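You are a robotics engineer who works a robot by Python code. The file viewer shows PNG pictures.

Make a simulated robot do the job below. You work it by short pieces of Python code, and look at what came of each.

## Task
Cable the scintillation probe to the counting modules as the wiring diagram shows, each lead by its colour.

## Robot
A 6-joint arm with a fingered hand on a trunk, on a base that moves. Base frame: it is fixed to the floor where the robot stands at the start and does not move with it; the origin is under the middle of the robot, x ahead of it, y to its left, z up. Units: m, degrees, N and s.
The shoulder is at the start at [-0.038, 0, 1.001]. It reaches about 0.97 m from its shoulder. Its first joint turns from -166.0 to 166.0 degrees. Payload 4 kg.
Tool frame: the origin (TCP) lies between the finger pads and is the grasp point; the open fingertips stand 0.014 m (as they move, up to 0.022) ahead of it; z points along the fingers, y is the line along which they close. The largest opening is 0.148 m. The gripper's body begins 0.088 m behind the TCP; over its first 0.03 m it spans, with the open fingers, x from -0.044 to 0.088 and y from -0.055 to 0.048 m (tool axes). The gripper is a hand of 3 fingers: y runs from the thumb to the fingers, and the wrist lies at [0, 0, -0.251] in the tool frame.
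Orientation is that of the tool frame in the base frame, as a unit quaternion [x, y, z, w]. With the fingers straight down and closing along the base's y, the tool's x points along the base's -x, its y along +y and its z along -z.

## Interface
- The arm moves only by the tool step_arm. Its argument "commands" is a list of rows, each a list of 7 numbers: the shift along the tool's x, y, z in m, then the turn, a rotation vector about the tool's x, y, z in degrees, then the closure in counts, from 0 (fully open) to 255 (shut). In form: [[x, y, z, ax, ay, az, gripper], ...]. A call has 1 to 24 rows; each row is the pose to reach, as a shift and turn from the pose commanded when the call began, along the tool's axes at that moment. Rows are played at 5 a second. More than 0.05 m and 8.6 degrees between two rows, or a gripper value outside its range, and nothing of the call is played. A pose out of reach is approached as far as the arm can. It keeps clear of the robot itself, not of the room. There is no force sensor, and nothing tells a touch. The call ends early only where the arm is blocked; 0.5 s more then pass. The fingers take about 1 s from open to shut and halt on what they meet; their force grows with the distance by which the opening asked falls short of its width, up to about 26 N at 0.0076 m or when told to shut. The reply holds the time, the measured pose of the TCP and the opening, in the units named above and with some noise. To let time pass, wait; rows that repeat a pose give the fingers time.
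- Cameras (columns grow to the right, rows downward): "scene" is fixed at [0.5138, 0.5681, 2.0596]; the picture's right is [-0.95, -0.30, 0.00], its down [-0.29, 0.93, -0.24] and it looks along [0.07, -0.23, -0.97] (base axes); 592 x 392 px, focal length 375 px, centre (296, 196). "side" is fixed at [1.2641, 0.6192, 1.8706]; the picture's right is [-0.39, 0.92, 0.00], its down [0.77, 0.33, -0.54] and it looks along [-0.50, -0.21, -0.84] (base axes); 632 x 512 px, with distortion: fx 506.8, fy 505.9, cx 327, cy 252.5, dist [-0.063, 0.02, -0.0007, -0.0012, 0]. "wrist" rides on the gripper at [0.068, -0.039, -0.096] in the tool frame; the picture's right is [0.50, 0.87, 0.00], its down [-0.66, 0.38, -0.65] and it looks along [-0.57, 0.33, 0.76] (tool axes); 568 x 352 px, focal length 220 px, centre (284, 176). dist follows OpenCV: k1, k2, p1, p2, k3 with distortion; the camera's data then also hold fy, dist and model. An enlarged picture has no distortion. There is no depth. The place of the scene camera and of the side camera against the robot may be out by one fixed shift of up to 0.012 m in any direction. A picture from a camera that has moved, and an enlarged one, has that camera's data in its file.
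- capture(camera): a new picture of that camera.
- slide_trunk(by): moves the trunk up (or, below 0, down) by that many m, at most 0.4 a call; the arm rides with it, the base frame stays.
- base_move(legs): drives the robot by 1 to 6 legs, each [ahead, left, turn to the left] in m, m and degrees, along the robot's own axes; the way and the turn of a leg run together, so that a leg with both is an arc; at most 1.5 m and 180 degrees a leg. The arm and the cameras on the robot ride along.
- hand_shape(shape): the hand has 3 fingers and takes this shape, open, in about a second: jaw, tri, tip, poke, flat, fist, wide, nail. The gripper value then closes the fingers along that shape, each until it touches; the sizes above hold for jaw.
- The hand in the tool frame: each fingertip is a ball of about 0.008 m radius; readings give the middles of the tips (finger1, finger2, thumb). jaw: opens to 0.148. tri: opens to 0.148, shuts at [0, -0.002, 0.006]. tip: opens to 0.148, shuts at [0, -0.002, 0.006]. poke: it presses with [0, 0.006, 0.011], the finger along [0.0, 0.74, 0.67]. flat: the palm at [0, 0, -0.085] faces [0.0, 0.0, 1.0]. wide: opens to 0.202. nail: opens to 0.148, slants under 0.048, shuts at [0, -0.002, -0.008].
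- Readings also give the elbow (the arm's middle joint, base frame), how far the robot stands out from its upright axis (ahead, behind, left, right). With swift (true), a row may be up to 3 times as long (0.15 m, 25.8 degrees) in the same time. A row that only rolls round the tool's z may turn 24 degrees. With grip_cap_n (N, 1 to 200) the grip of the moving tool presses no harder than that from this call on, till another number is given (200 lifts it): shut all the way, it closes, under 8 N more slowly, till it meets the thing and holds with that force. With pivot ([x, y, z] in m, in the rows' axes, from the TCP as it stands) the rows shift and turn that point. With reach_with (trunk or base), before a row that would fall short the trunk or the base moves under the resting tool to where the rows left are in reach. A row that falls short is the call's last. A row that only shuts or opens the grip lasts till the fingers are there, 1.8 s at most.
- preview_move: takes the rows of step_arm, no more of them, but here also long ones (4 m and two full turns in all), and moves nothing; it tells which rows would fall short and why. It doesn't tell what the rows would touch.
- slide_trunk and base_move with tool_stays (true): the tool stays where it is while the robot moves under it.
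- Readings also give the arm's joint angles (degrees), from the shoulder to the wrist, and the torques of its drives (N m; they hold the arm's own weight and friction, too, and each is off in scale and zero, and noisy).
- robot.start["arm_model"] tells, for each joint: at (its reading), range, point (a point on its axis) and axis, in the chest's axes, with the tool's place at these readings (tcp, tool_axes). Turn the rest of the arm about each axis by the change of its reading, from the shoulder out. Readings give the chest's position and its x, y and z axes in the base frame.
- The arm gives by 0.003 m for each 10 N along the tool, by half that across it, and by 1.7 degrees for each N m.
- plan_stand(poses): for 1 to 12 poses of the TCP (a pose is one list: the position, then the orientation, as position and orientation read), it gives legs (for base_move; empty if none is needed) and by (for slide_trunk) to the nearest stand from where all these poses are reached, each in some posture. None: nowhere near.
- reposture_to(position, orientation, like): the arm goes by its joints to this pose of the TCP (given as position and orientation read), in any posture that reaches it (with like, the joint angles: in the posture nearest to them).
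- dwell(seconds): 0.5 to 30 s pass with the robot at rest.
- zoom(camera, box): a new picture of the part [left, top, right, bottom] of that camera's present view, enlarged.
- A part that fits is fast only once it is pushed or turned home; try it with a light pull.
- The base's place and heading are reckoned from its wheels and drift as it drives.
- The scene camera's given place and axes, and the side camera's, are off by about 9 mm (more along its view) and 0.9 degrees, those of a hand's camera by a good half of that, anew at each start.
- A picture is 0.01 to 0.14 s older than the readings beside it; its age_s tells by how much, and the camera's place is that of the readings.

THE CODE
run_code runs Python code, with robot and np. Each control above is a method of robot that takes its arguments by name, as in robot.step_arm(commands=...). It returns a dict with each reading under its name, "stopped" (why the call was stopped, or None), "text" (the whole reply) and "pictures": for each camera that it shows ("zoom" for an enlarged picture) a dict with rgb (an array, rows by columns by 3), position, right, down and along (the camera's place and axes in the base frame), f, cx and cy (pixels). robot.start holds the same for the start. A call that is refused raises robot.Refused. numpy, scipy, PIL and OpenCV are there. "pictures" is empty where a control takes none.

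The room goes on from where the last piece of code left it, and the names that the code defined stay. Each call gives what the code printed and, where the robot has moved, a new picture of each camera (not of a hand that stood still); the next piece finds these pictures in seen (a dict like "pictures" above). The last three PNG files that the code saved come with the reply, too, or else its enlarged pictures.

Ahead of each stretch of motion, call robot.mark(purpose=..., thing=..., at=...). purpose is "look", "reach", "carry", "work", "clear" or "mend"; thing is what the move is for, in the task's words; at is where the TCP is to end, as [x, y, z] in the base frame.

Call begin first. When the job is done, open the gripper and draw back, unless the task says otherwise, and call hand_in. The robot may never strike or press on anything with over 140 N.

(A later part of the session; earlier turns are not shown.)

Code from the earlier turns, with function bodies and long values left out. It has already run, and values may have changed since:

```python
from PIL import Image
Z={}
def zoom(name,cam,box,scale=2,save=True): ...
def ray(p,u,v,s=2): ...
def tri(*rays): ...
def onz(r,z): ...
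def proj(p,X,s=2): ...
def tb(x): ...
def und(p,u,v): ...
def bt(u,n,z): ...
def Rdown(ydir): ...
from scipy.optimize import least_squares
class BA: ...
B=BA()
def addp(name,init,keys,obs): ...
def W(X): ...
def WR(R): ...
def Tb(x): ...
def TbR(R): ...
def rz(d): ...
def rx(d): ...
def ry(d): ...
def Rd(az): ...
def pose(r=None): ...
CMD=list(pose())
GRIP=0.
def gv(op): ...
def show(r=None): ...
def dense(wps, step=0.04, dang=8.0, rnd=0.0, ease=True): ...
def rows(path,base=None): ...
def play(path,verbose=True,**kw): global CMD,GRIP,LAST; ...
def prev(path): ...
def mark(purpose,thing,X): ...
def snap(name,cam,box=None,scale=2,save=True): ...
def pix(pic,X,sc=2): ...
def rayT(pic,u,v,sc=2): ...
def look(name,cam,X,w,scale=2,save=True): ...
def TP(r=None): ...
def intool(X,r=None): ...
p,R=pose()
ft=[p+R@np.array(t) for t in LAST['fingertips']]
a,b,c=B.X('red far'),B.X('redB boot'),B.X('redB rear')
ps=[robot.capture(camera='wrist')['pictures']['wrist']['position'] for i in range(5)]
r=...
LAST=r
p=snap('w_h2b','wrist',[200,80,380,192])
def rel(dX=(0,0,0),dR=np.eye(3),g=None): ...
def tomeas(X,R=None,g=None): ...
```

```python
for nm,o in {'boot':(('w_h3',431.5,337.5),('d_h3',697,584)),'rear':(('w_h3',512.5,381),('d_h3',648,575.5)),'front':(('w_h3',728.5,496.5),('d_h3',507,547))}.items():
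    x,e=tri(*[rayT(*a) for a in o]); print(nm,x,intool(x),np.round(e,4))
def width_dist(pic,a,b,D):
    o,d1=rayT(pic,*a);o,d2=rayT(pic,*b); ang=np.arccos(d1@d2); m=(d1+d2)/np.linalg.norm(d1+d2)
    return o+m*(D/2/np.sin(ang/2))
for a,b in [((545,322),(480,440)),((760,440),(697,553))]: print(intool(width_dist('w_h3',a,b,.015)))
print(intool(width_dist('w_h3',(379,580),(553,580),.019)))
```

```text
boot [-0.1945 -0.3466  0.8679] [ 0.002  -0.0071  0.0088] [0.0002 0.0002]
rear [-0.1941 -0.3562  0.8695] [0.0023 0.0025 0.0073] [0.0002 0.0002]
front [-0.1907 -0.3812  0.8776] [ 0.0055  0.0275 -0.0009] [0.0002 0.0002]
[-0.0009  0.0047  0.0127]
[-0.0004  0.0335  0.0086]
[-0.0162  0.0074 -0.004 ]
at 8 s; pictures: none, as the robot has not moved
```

```python
play([rel(g=gv(0.012))])
snap('w_h4','wrist',[200,90,400,214]);
mark('carry','red lead, far plug',[-0.196,-0.352,0.91])
play(dense([rel((0,0,.03))],step=0.012))
look('d_h5','side',[-0.196,-0.355,0.91],90)
snap('w_h5','wrist',[200,90,400,214]);
```

```text
t 9.5 stopped None TCP [-0.1972 -0.352   0.8755] z [-0.002   0.0003 -1.    ] yaz -89.6 w 0.0132
  cmd-meas mm [-0.6339 -0.1458 -0.8369] deg [-0.0158 -0.1135  0.3067]
  tips [[0.007, 0.0005, 0.0019], [-0.007, 0.0023, 0.0017], [0.0002, -0.0076, 0.0018]] q [26.1, 32.8, 0.0, 73.9, 5.6, 63.3, 44.9] tau [1.01, -24.59, -0.35, -5.05, -0.02, -0.05, 0.11]
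t 11.2 stopped None TCP [-0.1965 -0.351   0.9047] z [-0.0042 -0.0014 -1.    ] yaz -89.6 w 0.0117
  cmd-meas mm [-1.359  -1.1822 -0.0369] deg [ 0.0819 -0.2428  0.3067]
  tips [[0.013, 0.0074, 0.0067], [-0.0131, 0.0065, 0.0053], [0.0003, -0.0149, 0.007]] q [26.3, 31.0, 0.0, 72.1, 5.4, 67.0, 45.1] tau [1.32, -24.94, -0.21, -5.82, 0.18, 0.05, 0.08]
at 11 s; pictures: scene, wrist, side, w_h4.png, d_h5.png, w_h5.png
```

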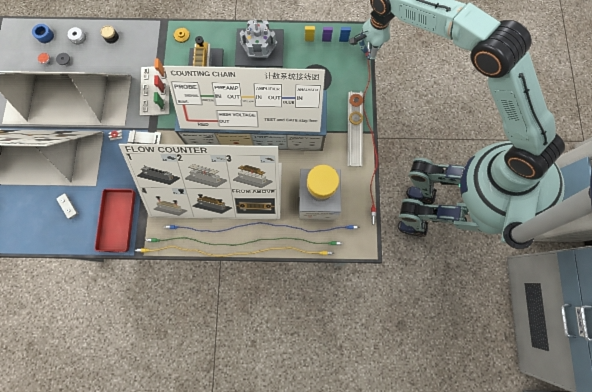

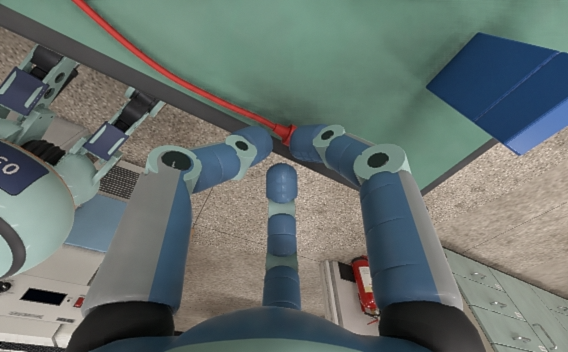

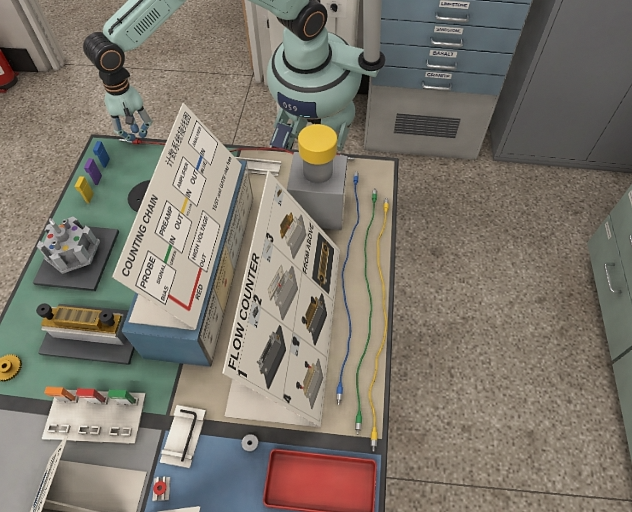

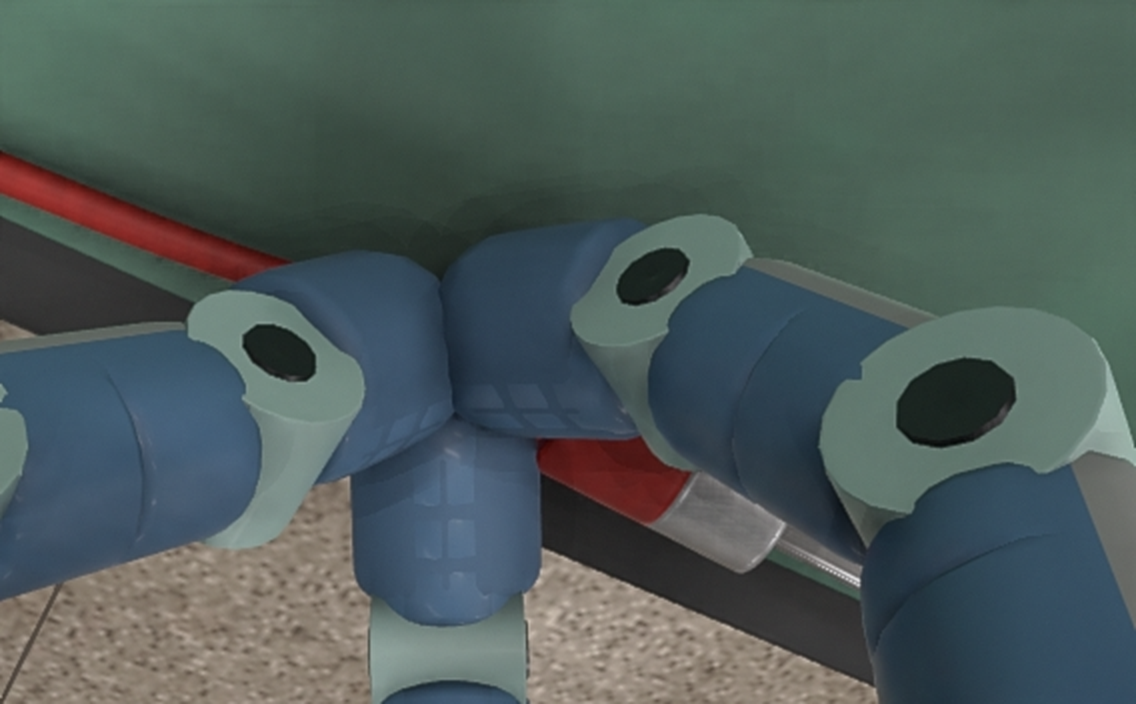

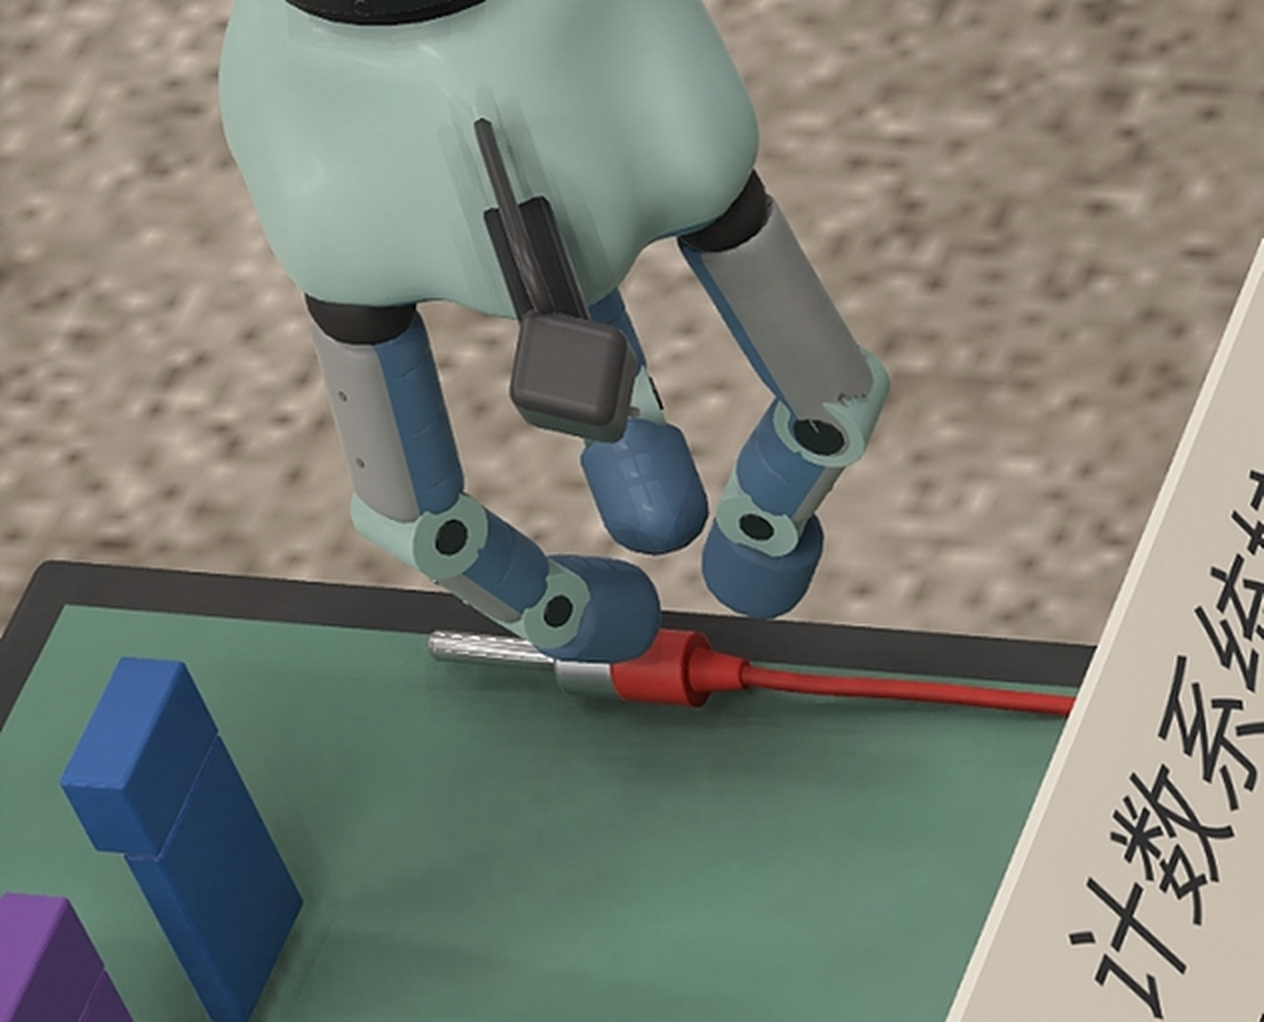

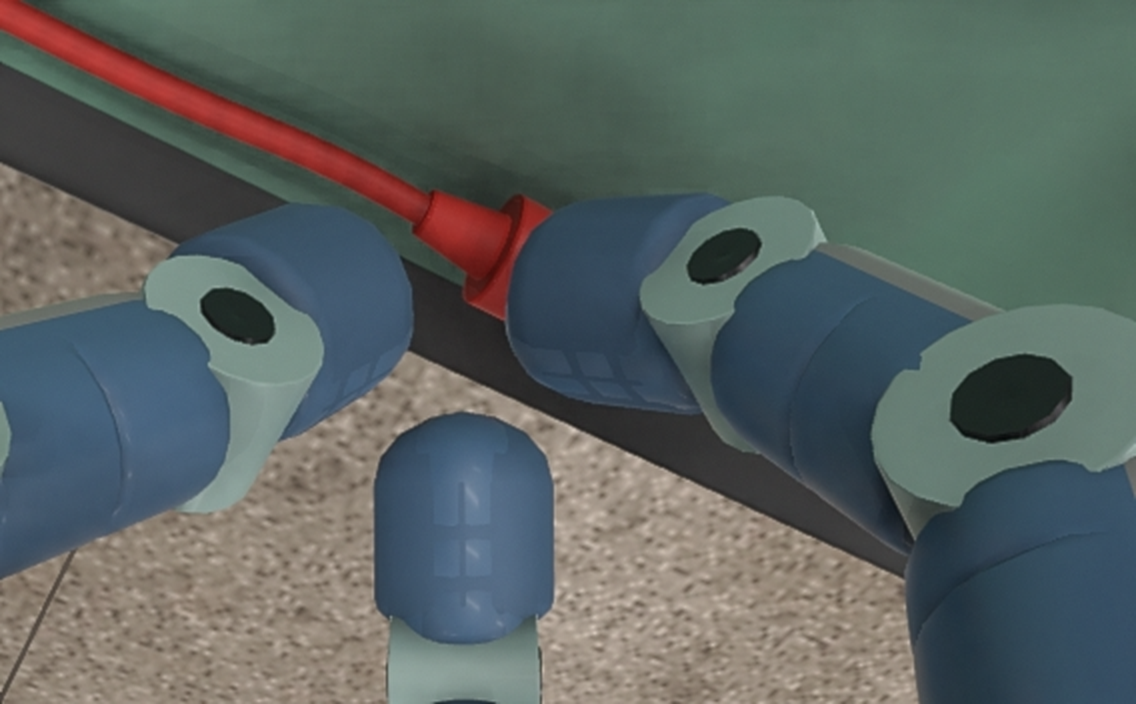

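```python
look('s_h5','scene',[-0.196,-0.355,0.89],70)
for nm,o in {'boot':(('w_h5',423,213),('d_h5',745,675)),'f1 pip':(('w_h5',1011,398),('d_h5',451,537)),'f1 dip':(('w_h5',724,255),('d_h5',558,610)),'th dip':(('w_h5',237,315),('d_h5',756,527))}.items():
    x,e=tri(*[rayT(*a) for a in o]); t=intool(x); print(nm,x,t,np.round(e,4),'radial',t[0]*.866+t[1]*.5,'lat',-t[0]*.5+t[1]*.866)
print(onz(rayT('d_h5',428,643),0.8691),onz(rayT('d_h5',745,675),0.8691),onz(rayT('d_h5',697,669),0.8691))
snap('w_h5f','wrist',[0,0,568,352]);
```

```text
boot [-0.1962 -0.3454  0.8684] [ 0.0005 -0.0057  0.0363] [0.0003 0.0003] radial -0.0024449593005324705 lat -0.005152906366734269
f1 pip [-0.1519 -0.365   0.9448] [ 0.0443  0.0144 -0.0403] [0.0003 0.0003] radial 0.0455591697239329 lat -0.009692235482982087
f1 dip [-0.1642 -0.358   0.9153] [ 0.0322  0.0073 -0.0107] [0.0002 0.0002] radial 0.03153225316811666 lat -0.0098194951078927
th dip [-0.1867 -0.3246  0.9197] [ 0.0099 -0.0263 -0.0151] [0. 0.] radial -0.004579996594106064 lat -0.027689524347216207
[-0.1961 -0.4114  0.8691] [-0.1953 -0.3451  0.8691] [-0.1958 -0.3552  0.8691]
at 11 s; pictures: s_h5.png, w_h5f.png
```

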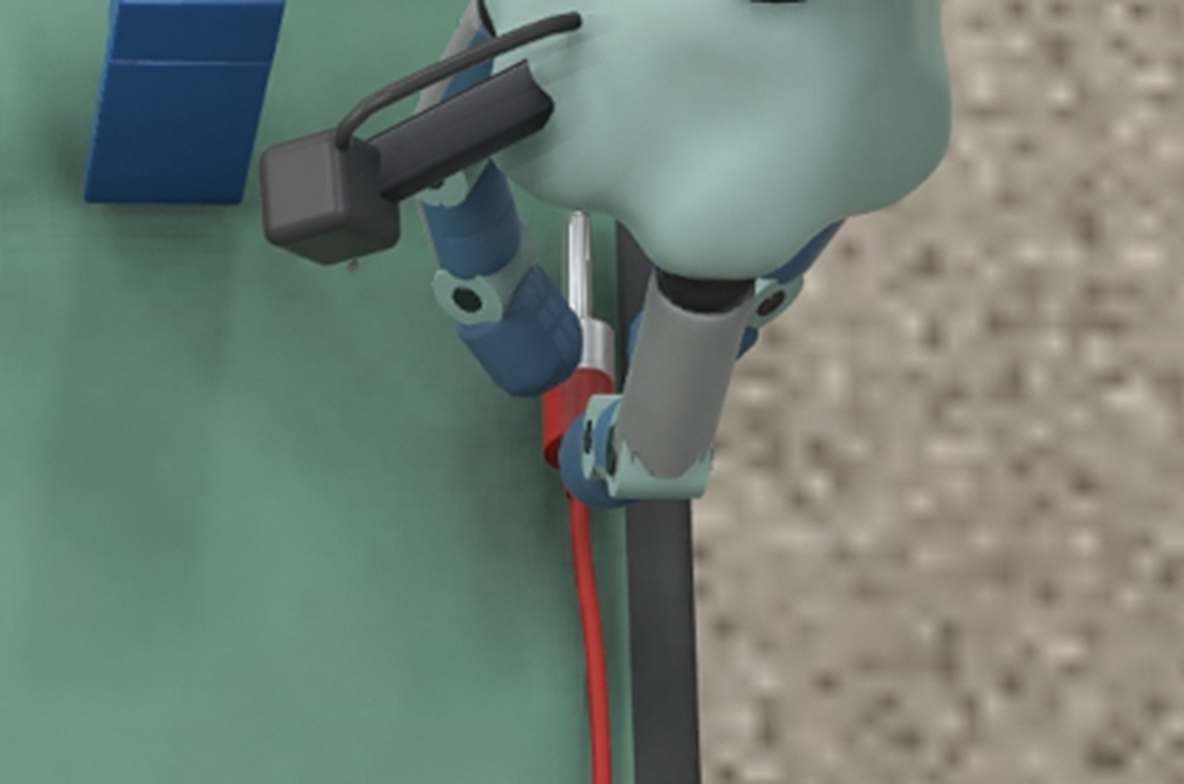

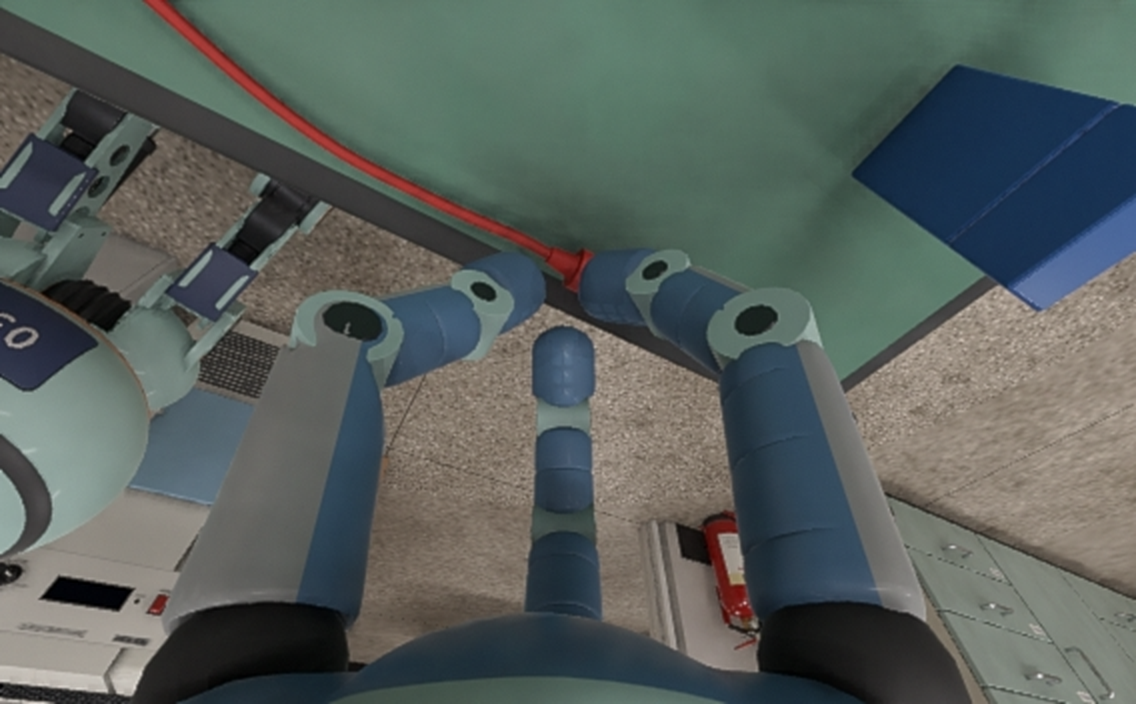

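```python
mark('mend','red lead, far plug',[-0.196,-0.3545,0.8745])
play(dense([tomeas([-0.1961,-0.3545,0.895],g=gv(0.024)),tomeas([-0.1961,-0.3545,0.8745],g=gv(0.024))],step=0.01))
snap('w_h6','wrist',[200,90,400,214]);
play([rel(g=255)],grip_cap_n=6)
look('d_h7','side',[-0.196,-0.355,0.885],80)
snap('w_h7','wrist',[200,90,400,214]);
```

```text
t 12.8 stopped None TCP [-0.1966 -0.3555  0.8763] z [ 0.0003  0.002  -1.    ] yaz -89.5 w 0.0239
  cmd-meas mm [-0.8704 -0.1338 -1.8369] deg [-0.1135  0.0158  0.1933]
  tips [[0.0176, 0.0099, 0.0067], [-0.0173, 0.0102, 0.0059], [0.0, -0.0195, 0.0062]] q [26.4, 33.2, 0.0, 73.0, 5.7, 64.0, 44.6] tau [1.57, -20.66, -0.09, -4.58, 0.07, -0.14, 0.0]
t 16.9 stopped None TCP [-0.196  -0.3546  0.8772] z [-0.0014  0.0042 -1.    ] yaz -89.5 w 0.0134
  cmd-meas mm [-1.4712 -1.1028 -2.7369] deg [-0.2428 -0.0818  0.1933]
  tips [[0.0131, 0.0056, 0.0052], [-0.0119, 0.0056, 0.0061], [0.0001, -0.0145, 0.006]] q [26.3, 33.1, 0.0, 73.0, 5.8, 64.0, 44.6] tau [2.93, -20.93, -0.24, -4.66, -0.78, -0.63, 0.07]
at 19 s; pictures: scene, wrist, side, w_h6.png, d_h7.png, w_h7.png
```

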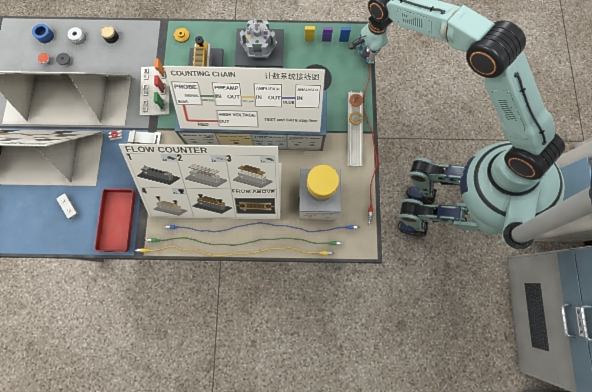

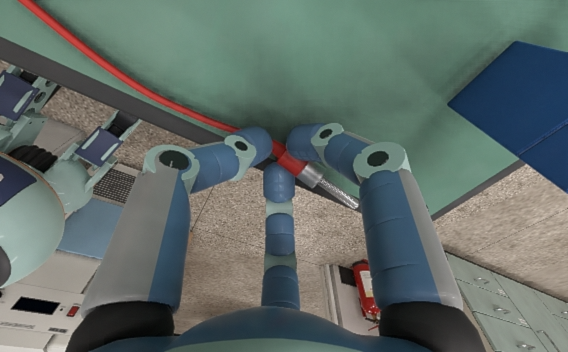

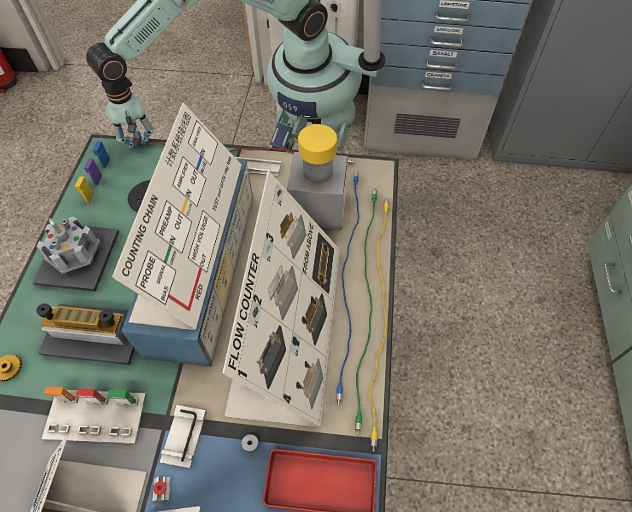

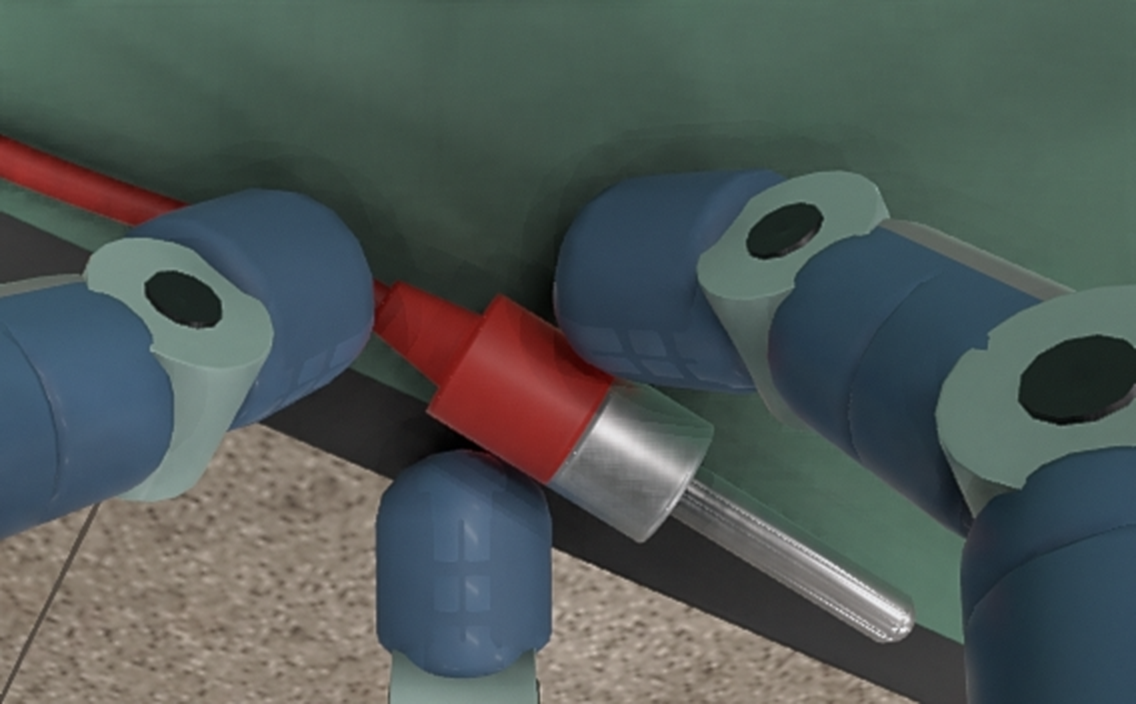

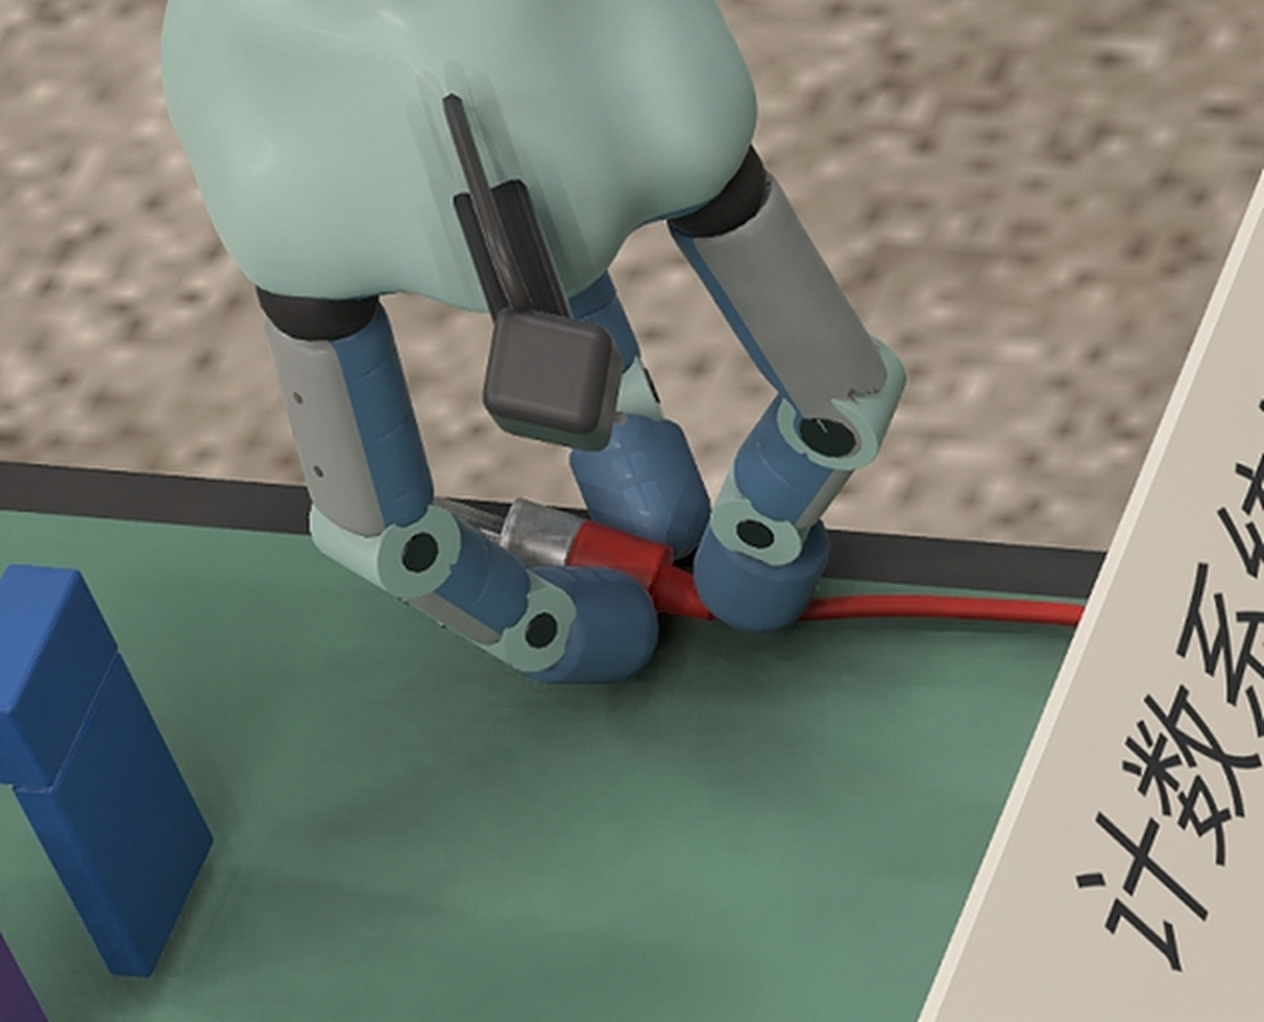

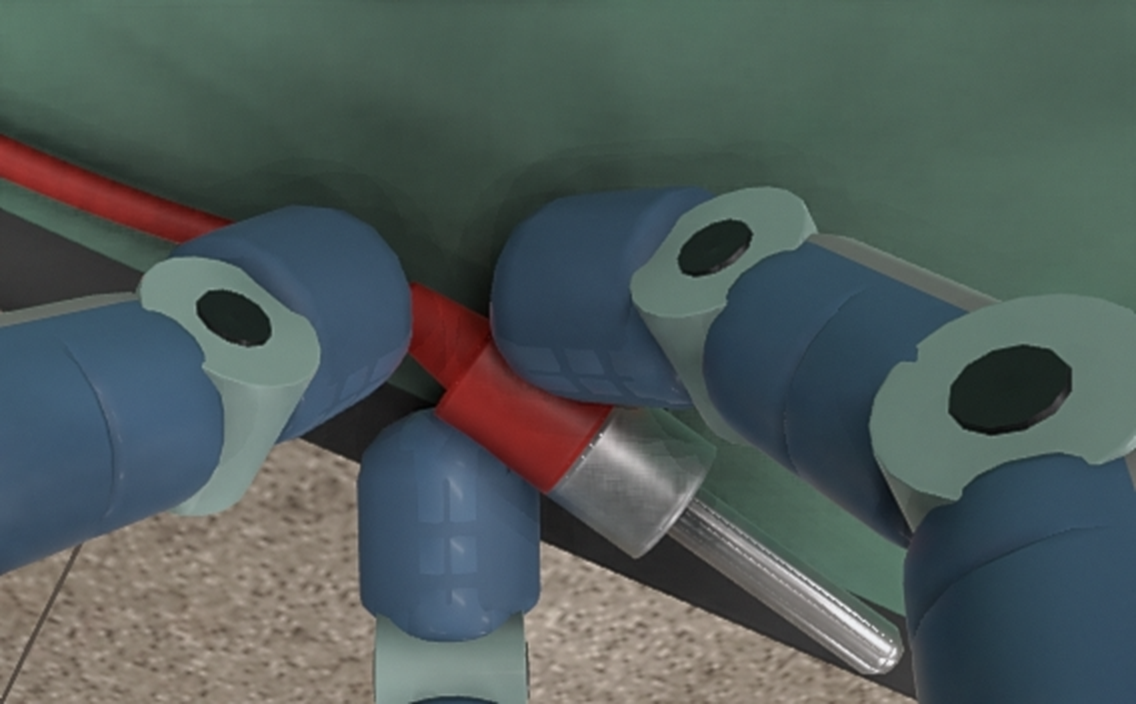

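```python
snap('s_lead','scene',[230,30,520,230]);
snap('s_A','scene',[330,170,420,230]);
snap('d_A','side',[210,125,370,200]);
```

```text
at 24 s; pictures: s_lead.png, s_A.png, d_A.png
```

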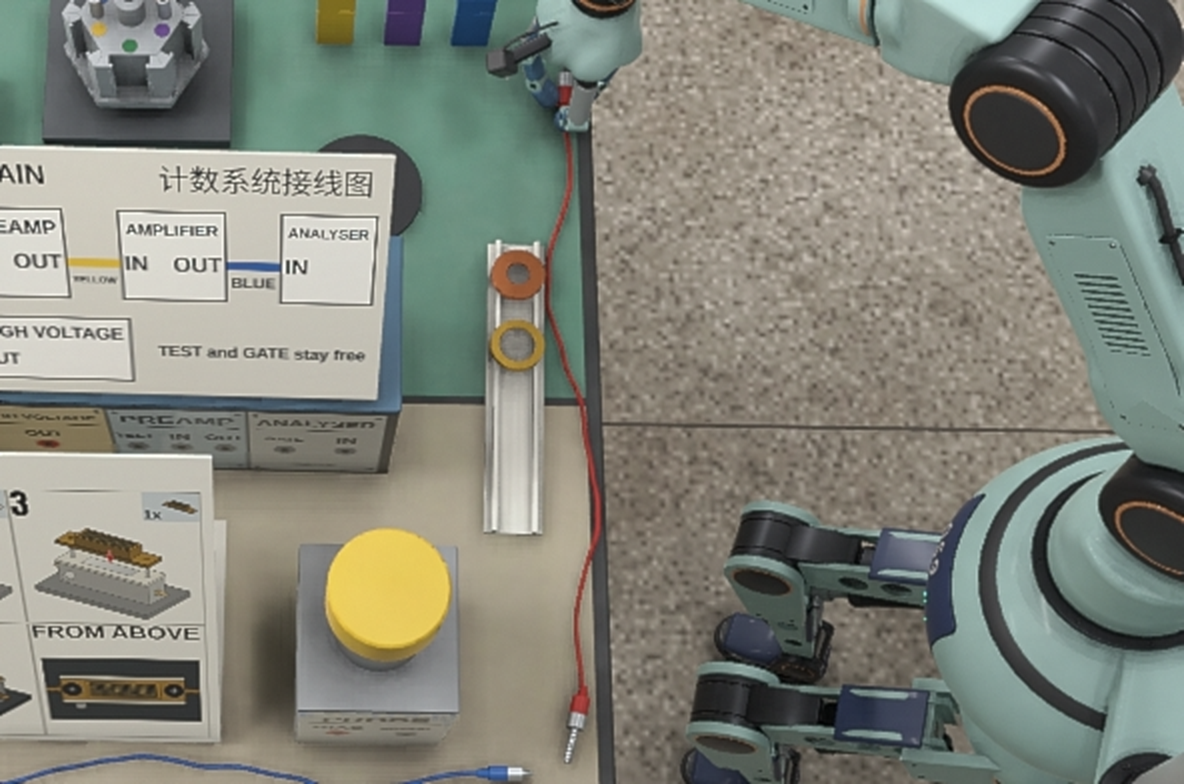

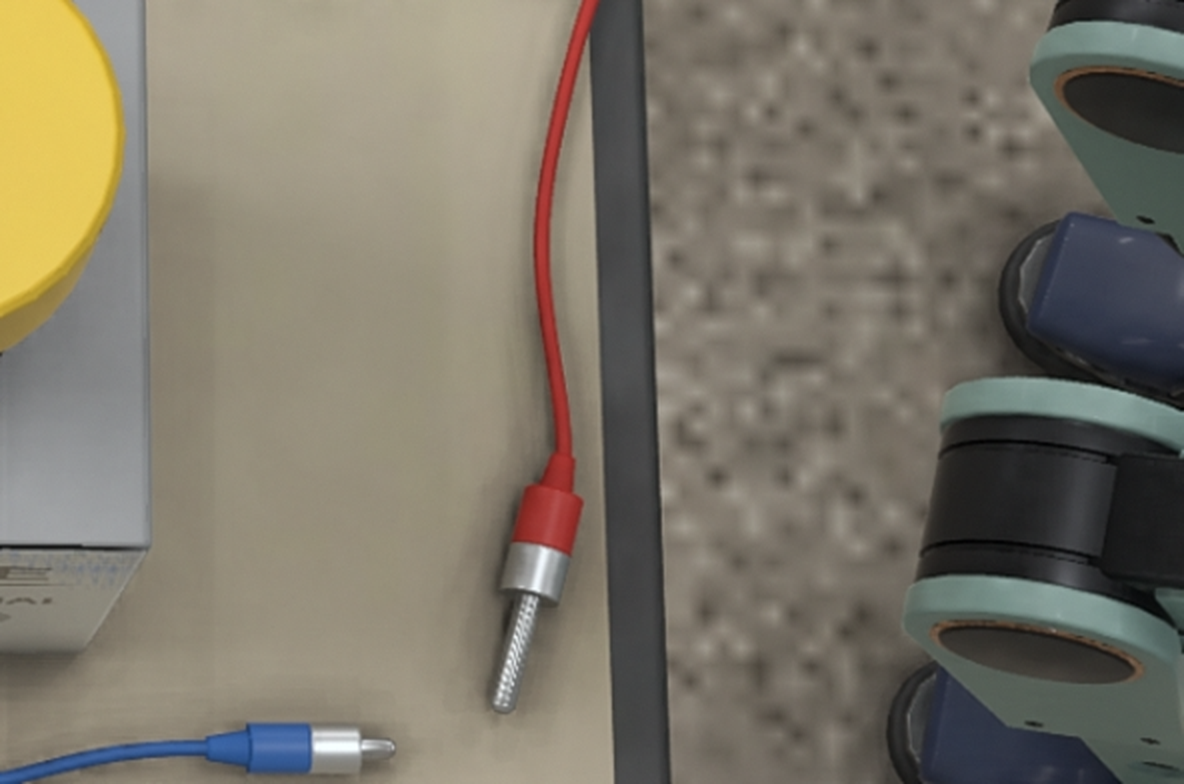

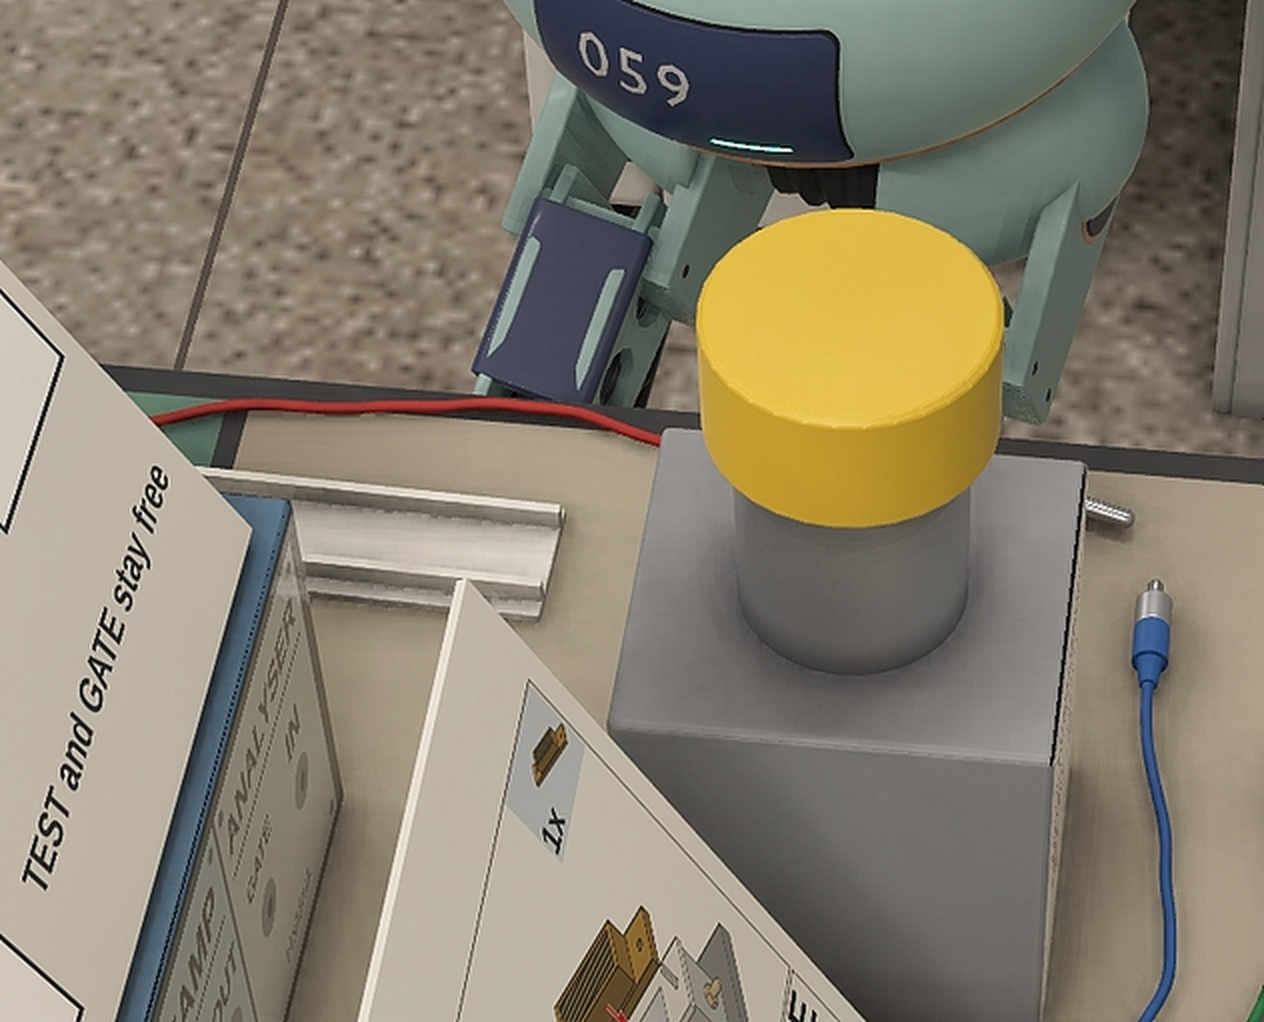

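```python
mark('carry','red lead, far plug',[-0.196,-0.345,0.93])
play(dense([rel((0,0.008,.055))],step=0.015),grip_cap_n=8)
look('d_h8','side',[-0.196,-0.355,0.935],80)
look('s_h8','scene',[-0.196,-0.355,0.935],70)
snap('w_h8','wrist',[200,90,400,214]);
```

```text
t 25.9 stopped None TCP [-0.1947 -0.3499  0.9285] z [ 0.  0. -1.] yaz -89.6 w 0.0112
  cmd-meas mm [-2.7708  2.1716  0.9631] deg [-0.     -0.      0.3067]
  tips [[0.0125, 0.0051, 0.0049], [-0.0121, 0.0042, 0.0052], [-0.0002, -0.0088, 0.0042]] q [26.3, 29.7, 0.0, 70.3, 5.3, 69.9, 45.4] tau [1.43, -24.09, -0.36, -6.06, 0.21, 0.08, 0.0]
at 26 s; pictures: scene, wrist, side, d_h8.png, s_h8.png, w_h8.png
```

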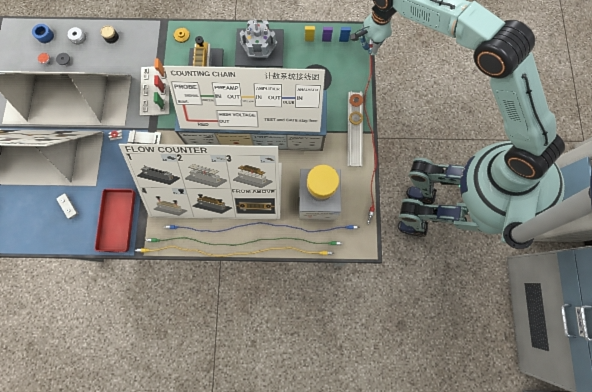

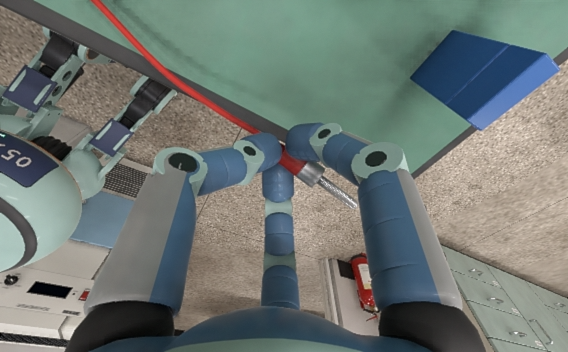

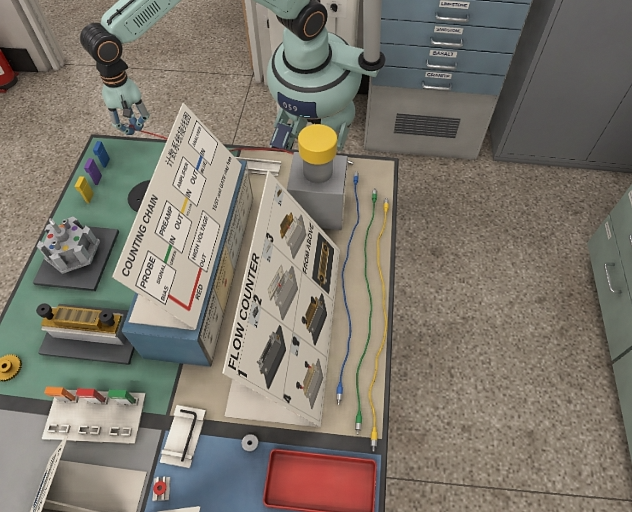

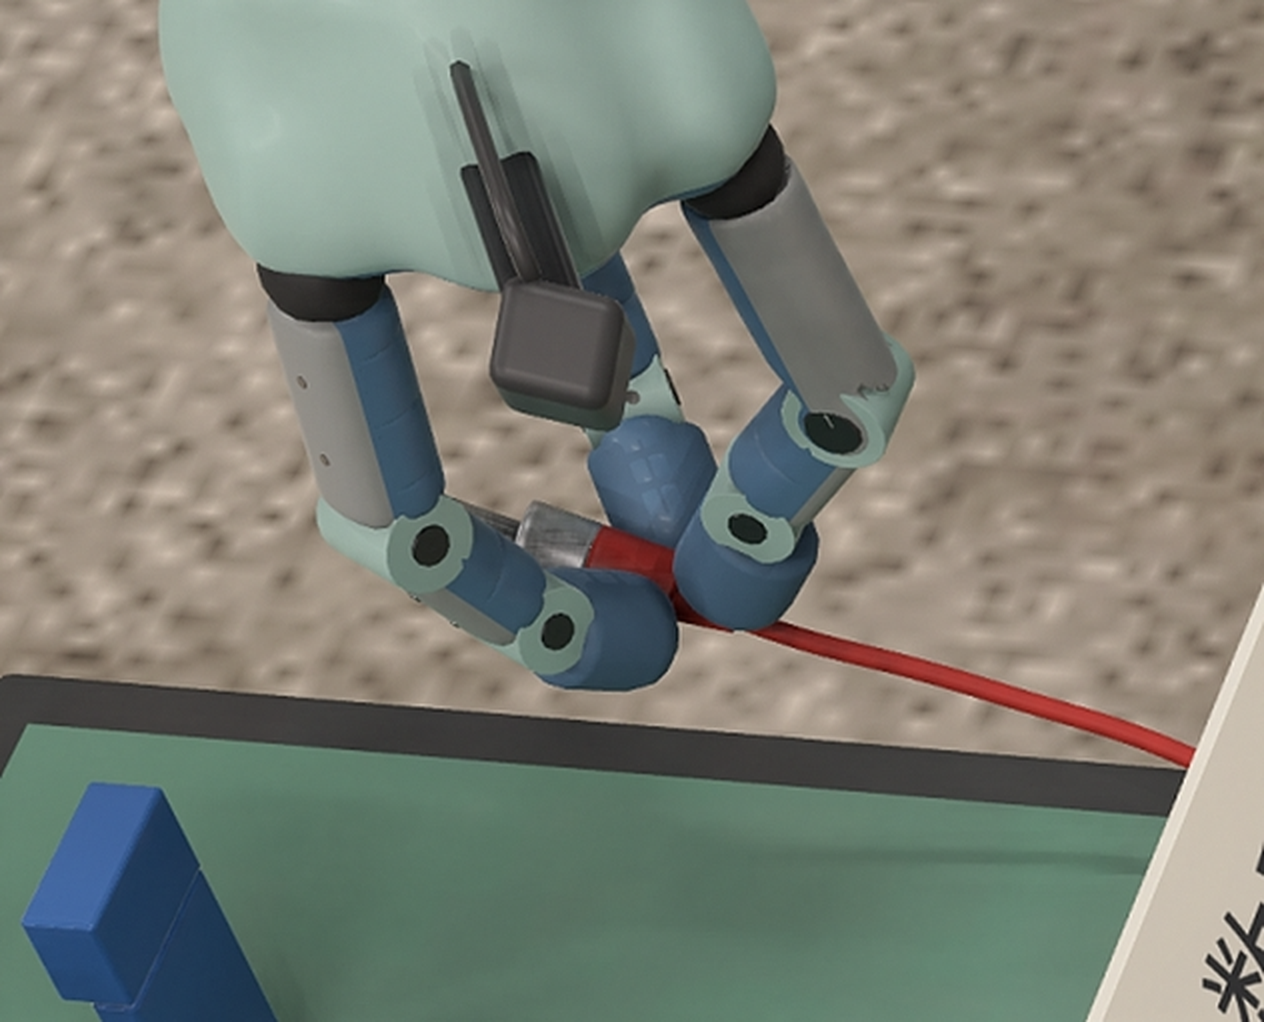

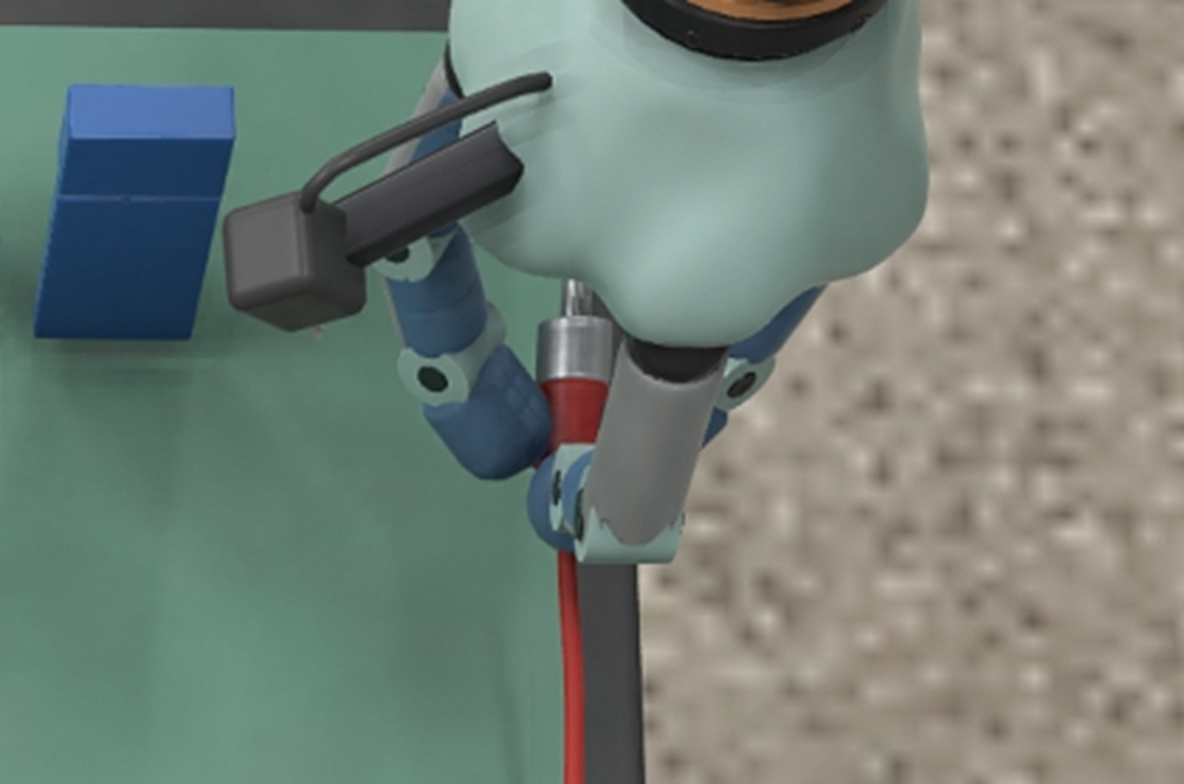

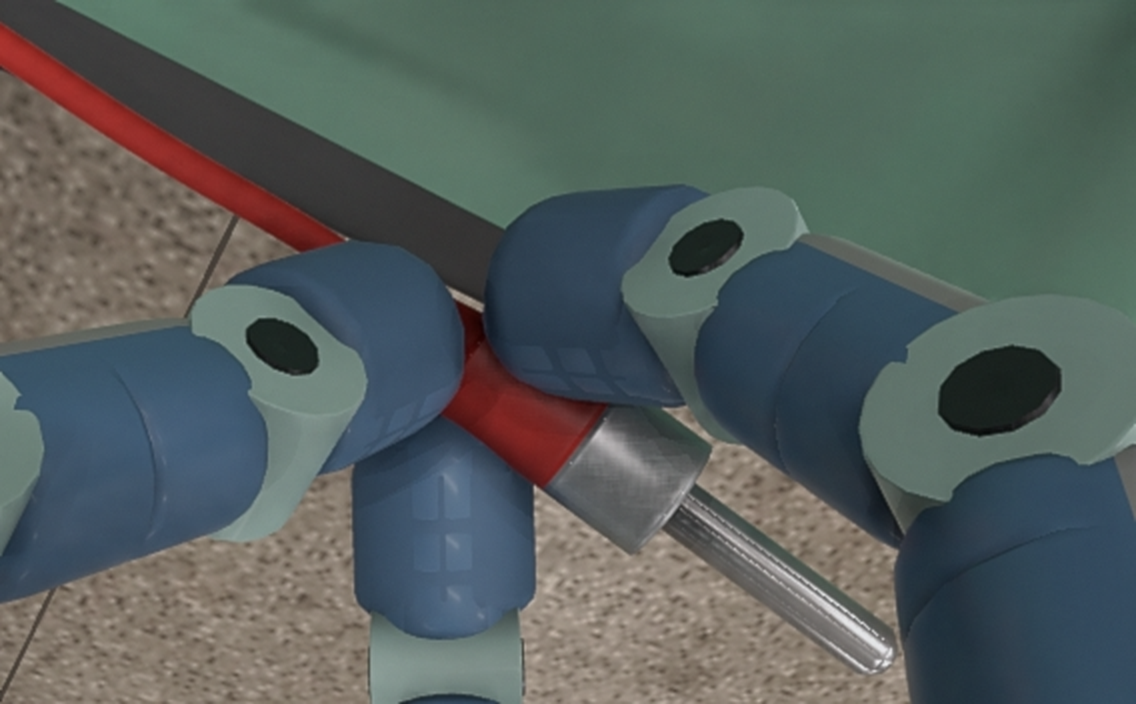

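```python
from PIL import ImageDraw
RED=dict(R=.0075,L=.028,Lc=.013,r=.00285,P=.030); SIG=dict(R=.00625,L=.028,Lc=.013,r=.0025,P=.009)
def axis_of(x): # yaw (toward +x tool), pitch (up = toward -z tool), degrees
    y,p=np.radians(x[3:5]); return np.array([np.sin(y)*np.cos(p),np.cos(y)*np.cos(p),-np.sin(p)])
def circ(c,a,r,n=360):
    e1=np.cross(a,[0.3,0.2,1.]);e1/=np.linalg.norm(e1);e2=np.cross(a,e1);t=np.linspace(0,2*np.pi,n+1)
    return c+r*(np.outer(np.cos(t),e1)+np.outer(np.sin(t),e2))
def toolray(pic,u,v):
    o,d=rayT(pic,u,v); p,R=TP(Z[pic]['read']); return R.T@(o-p),R.T@d
def fitplug(obs,M,x0=(0,.03,0,0,10),prior=None,sigfix=.0008):
    O_=[(pic,k,toolray(pic,u,v)) for pic,k,u,v in obs]
    fx=sorted({o[0] for o in obs if Z[o[0]]['cam']!='wrist'})
    def f(x):
        c=x[:3];a=axis_of(x);out=[]
        for pic,k,(o,d) in O_:
            sg=.00015
            if pic in fx: o=o+x[5+3*fx.index(pic):8+3*fx.index(pic)]; sg=.0003
            if k in('body','pin'):
                n=np.cross(d,a);n/=np.linalg.norm(n); e=abs((c-o)@n)-(M['R'] if k=='body' else M['r'])
            elif k=='tip': e=np.linalg.norm(np.cross(c+a*(M['P']-M['r'])-o,d))-M['r']
            else:
                s={'front':0,'col':-M['Lc'],'rear':-M['L']}[k]; e=np.linalg.norm(np.cross(circ(c+a*s,a,M['R'])-o,d),axis=1).min()
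            out.append(e/sg)
        out+=list(x[5:]/sigfix)
        if prior: out+=list(prior(c,a))
        return np.array(out)
    r=least_squares(f,np.r_[x0,np.zeros(3*len(fx))],x_scale=[.001]*3+[1,1]+[.001]*3*len(fx),diff_step=None)
    c=r.x[:3];a=axis_of(r.x)
    print('front',c*1000,'yaw,pitch',r.x[3:5],'tip',(c+a*M['P'])*1000,'rear',(c-a*M['L'])*1000,'res',np.round(r.fun,1))
    return c,a
def draw(pic,curves,out=None,col=(0,255,0)):
    p=Z[pic]; im=Image.fromarray(p['rgb']); im=im.resize((im.width*2,im.height*2),Image.LANCZOS); dr=ImageDraw.Draw(im)
    for C in curves:
        q=np.atleast_2d(pix(pic,C))
        if len(q)==1: x,y=q[0]; dr.line([x-6,y,x+6,y],fill=col);dr.line([x,y-6,x,y+6],fill=col)
        else: dr.line([tuple(t) for t in q],fill=col,width=1)
    im.save((out or pic+'_o')+'.png')
def plugcurves(c,a,M,r=None):
    p,R=TP(r); c=p+R@c;a=R@a
    return [circ(c+a*s,a,rr,48) for s,rr in [(0,M['R']),(-M['Lc'],M['R']),(-M['L'],M['R']),(0,M['r']),(M['P']-M['r'],M['r'])]]+[c+a*M['P']]
obs=[('w_h8','pin',697,485),('w_h8','pin',880,624),('w_h8','pin',665,528),('w_h8','pin',852,664),('w_h8','tip',891,664),
('w_h8','body',445,412),('w_h8','body',630,551),('w_h8','body',655,409),('w_h8','body',708,446),('w_h8','front',680,505),('w_h8','col',580,450),
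('d_h8','body',540,502),('d_h8','body',604,526),('d_h8','body',668,549),('d_h8','col',590,550),
('s_h8','body',538,335),('s_h8','body',537,378),('s_h8','body',614,332),('s_h8','pin',563,290),('s_h8','front',577,316),('s_h8','col',575,378)]
PC,PA=fitplug(obs,RED,(0,.028,0,0,20))
draw('w_h8',plugcurves(PC,PA,RED));draw('d_h8',plugcurves(PC,PA,RED))
```

```text
front [-4.1835 30.1169  4.8369] yaw,pitch [-2.3146 19.0236] tip [-5.3289 58.4553 -4.9418] rear [-3.1144  3.6677 13.9637] res [ 1.8  0.2  1.  -0.5 -1.5 -1.6  0.1 -2.3 -0.7  2.7  2.2  1.   0.  -0.3  0.7  0.3 -1.1 -0.2  1.4  0.8  1.9  0.7 -1.3  1.6 -3.  -2.7  1.3]
at 26 s; pictures: w_h8_o.png, d_h8_o.png
```

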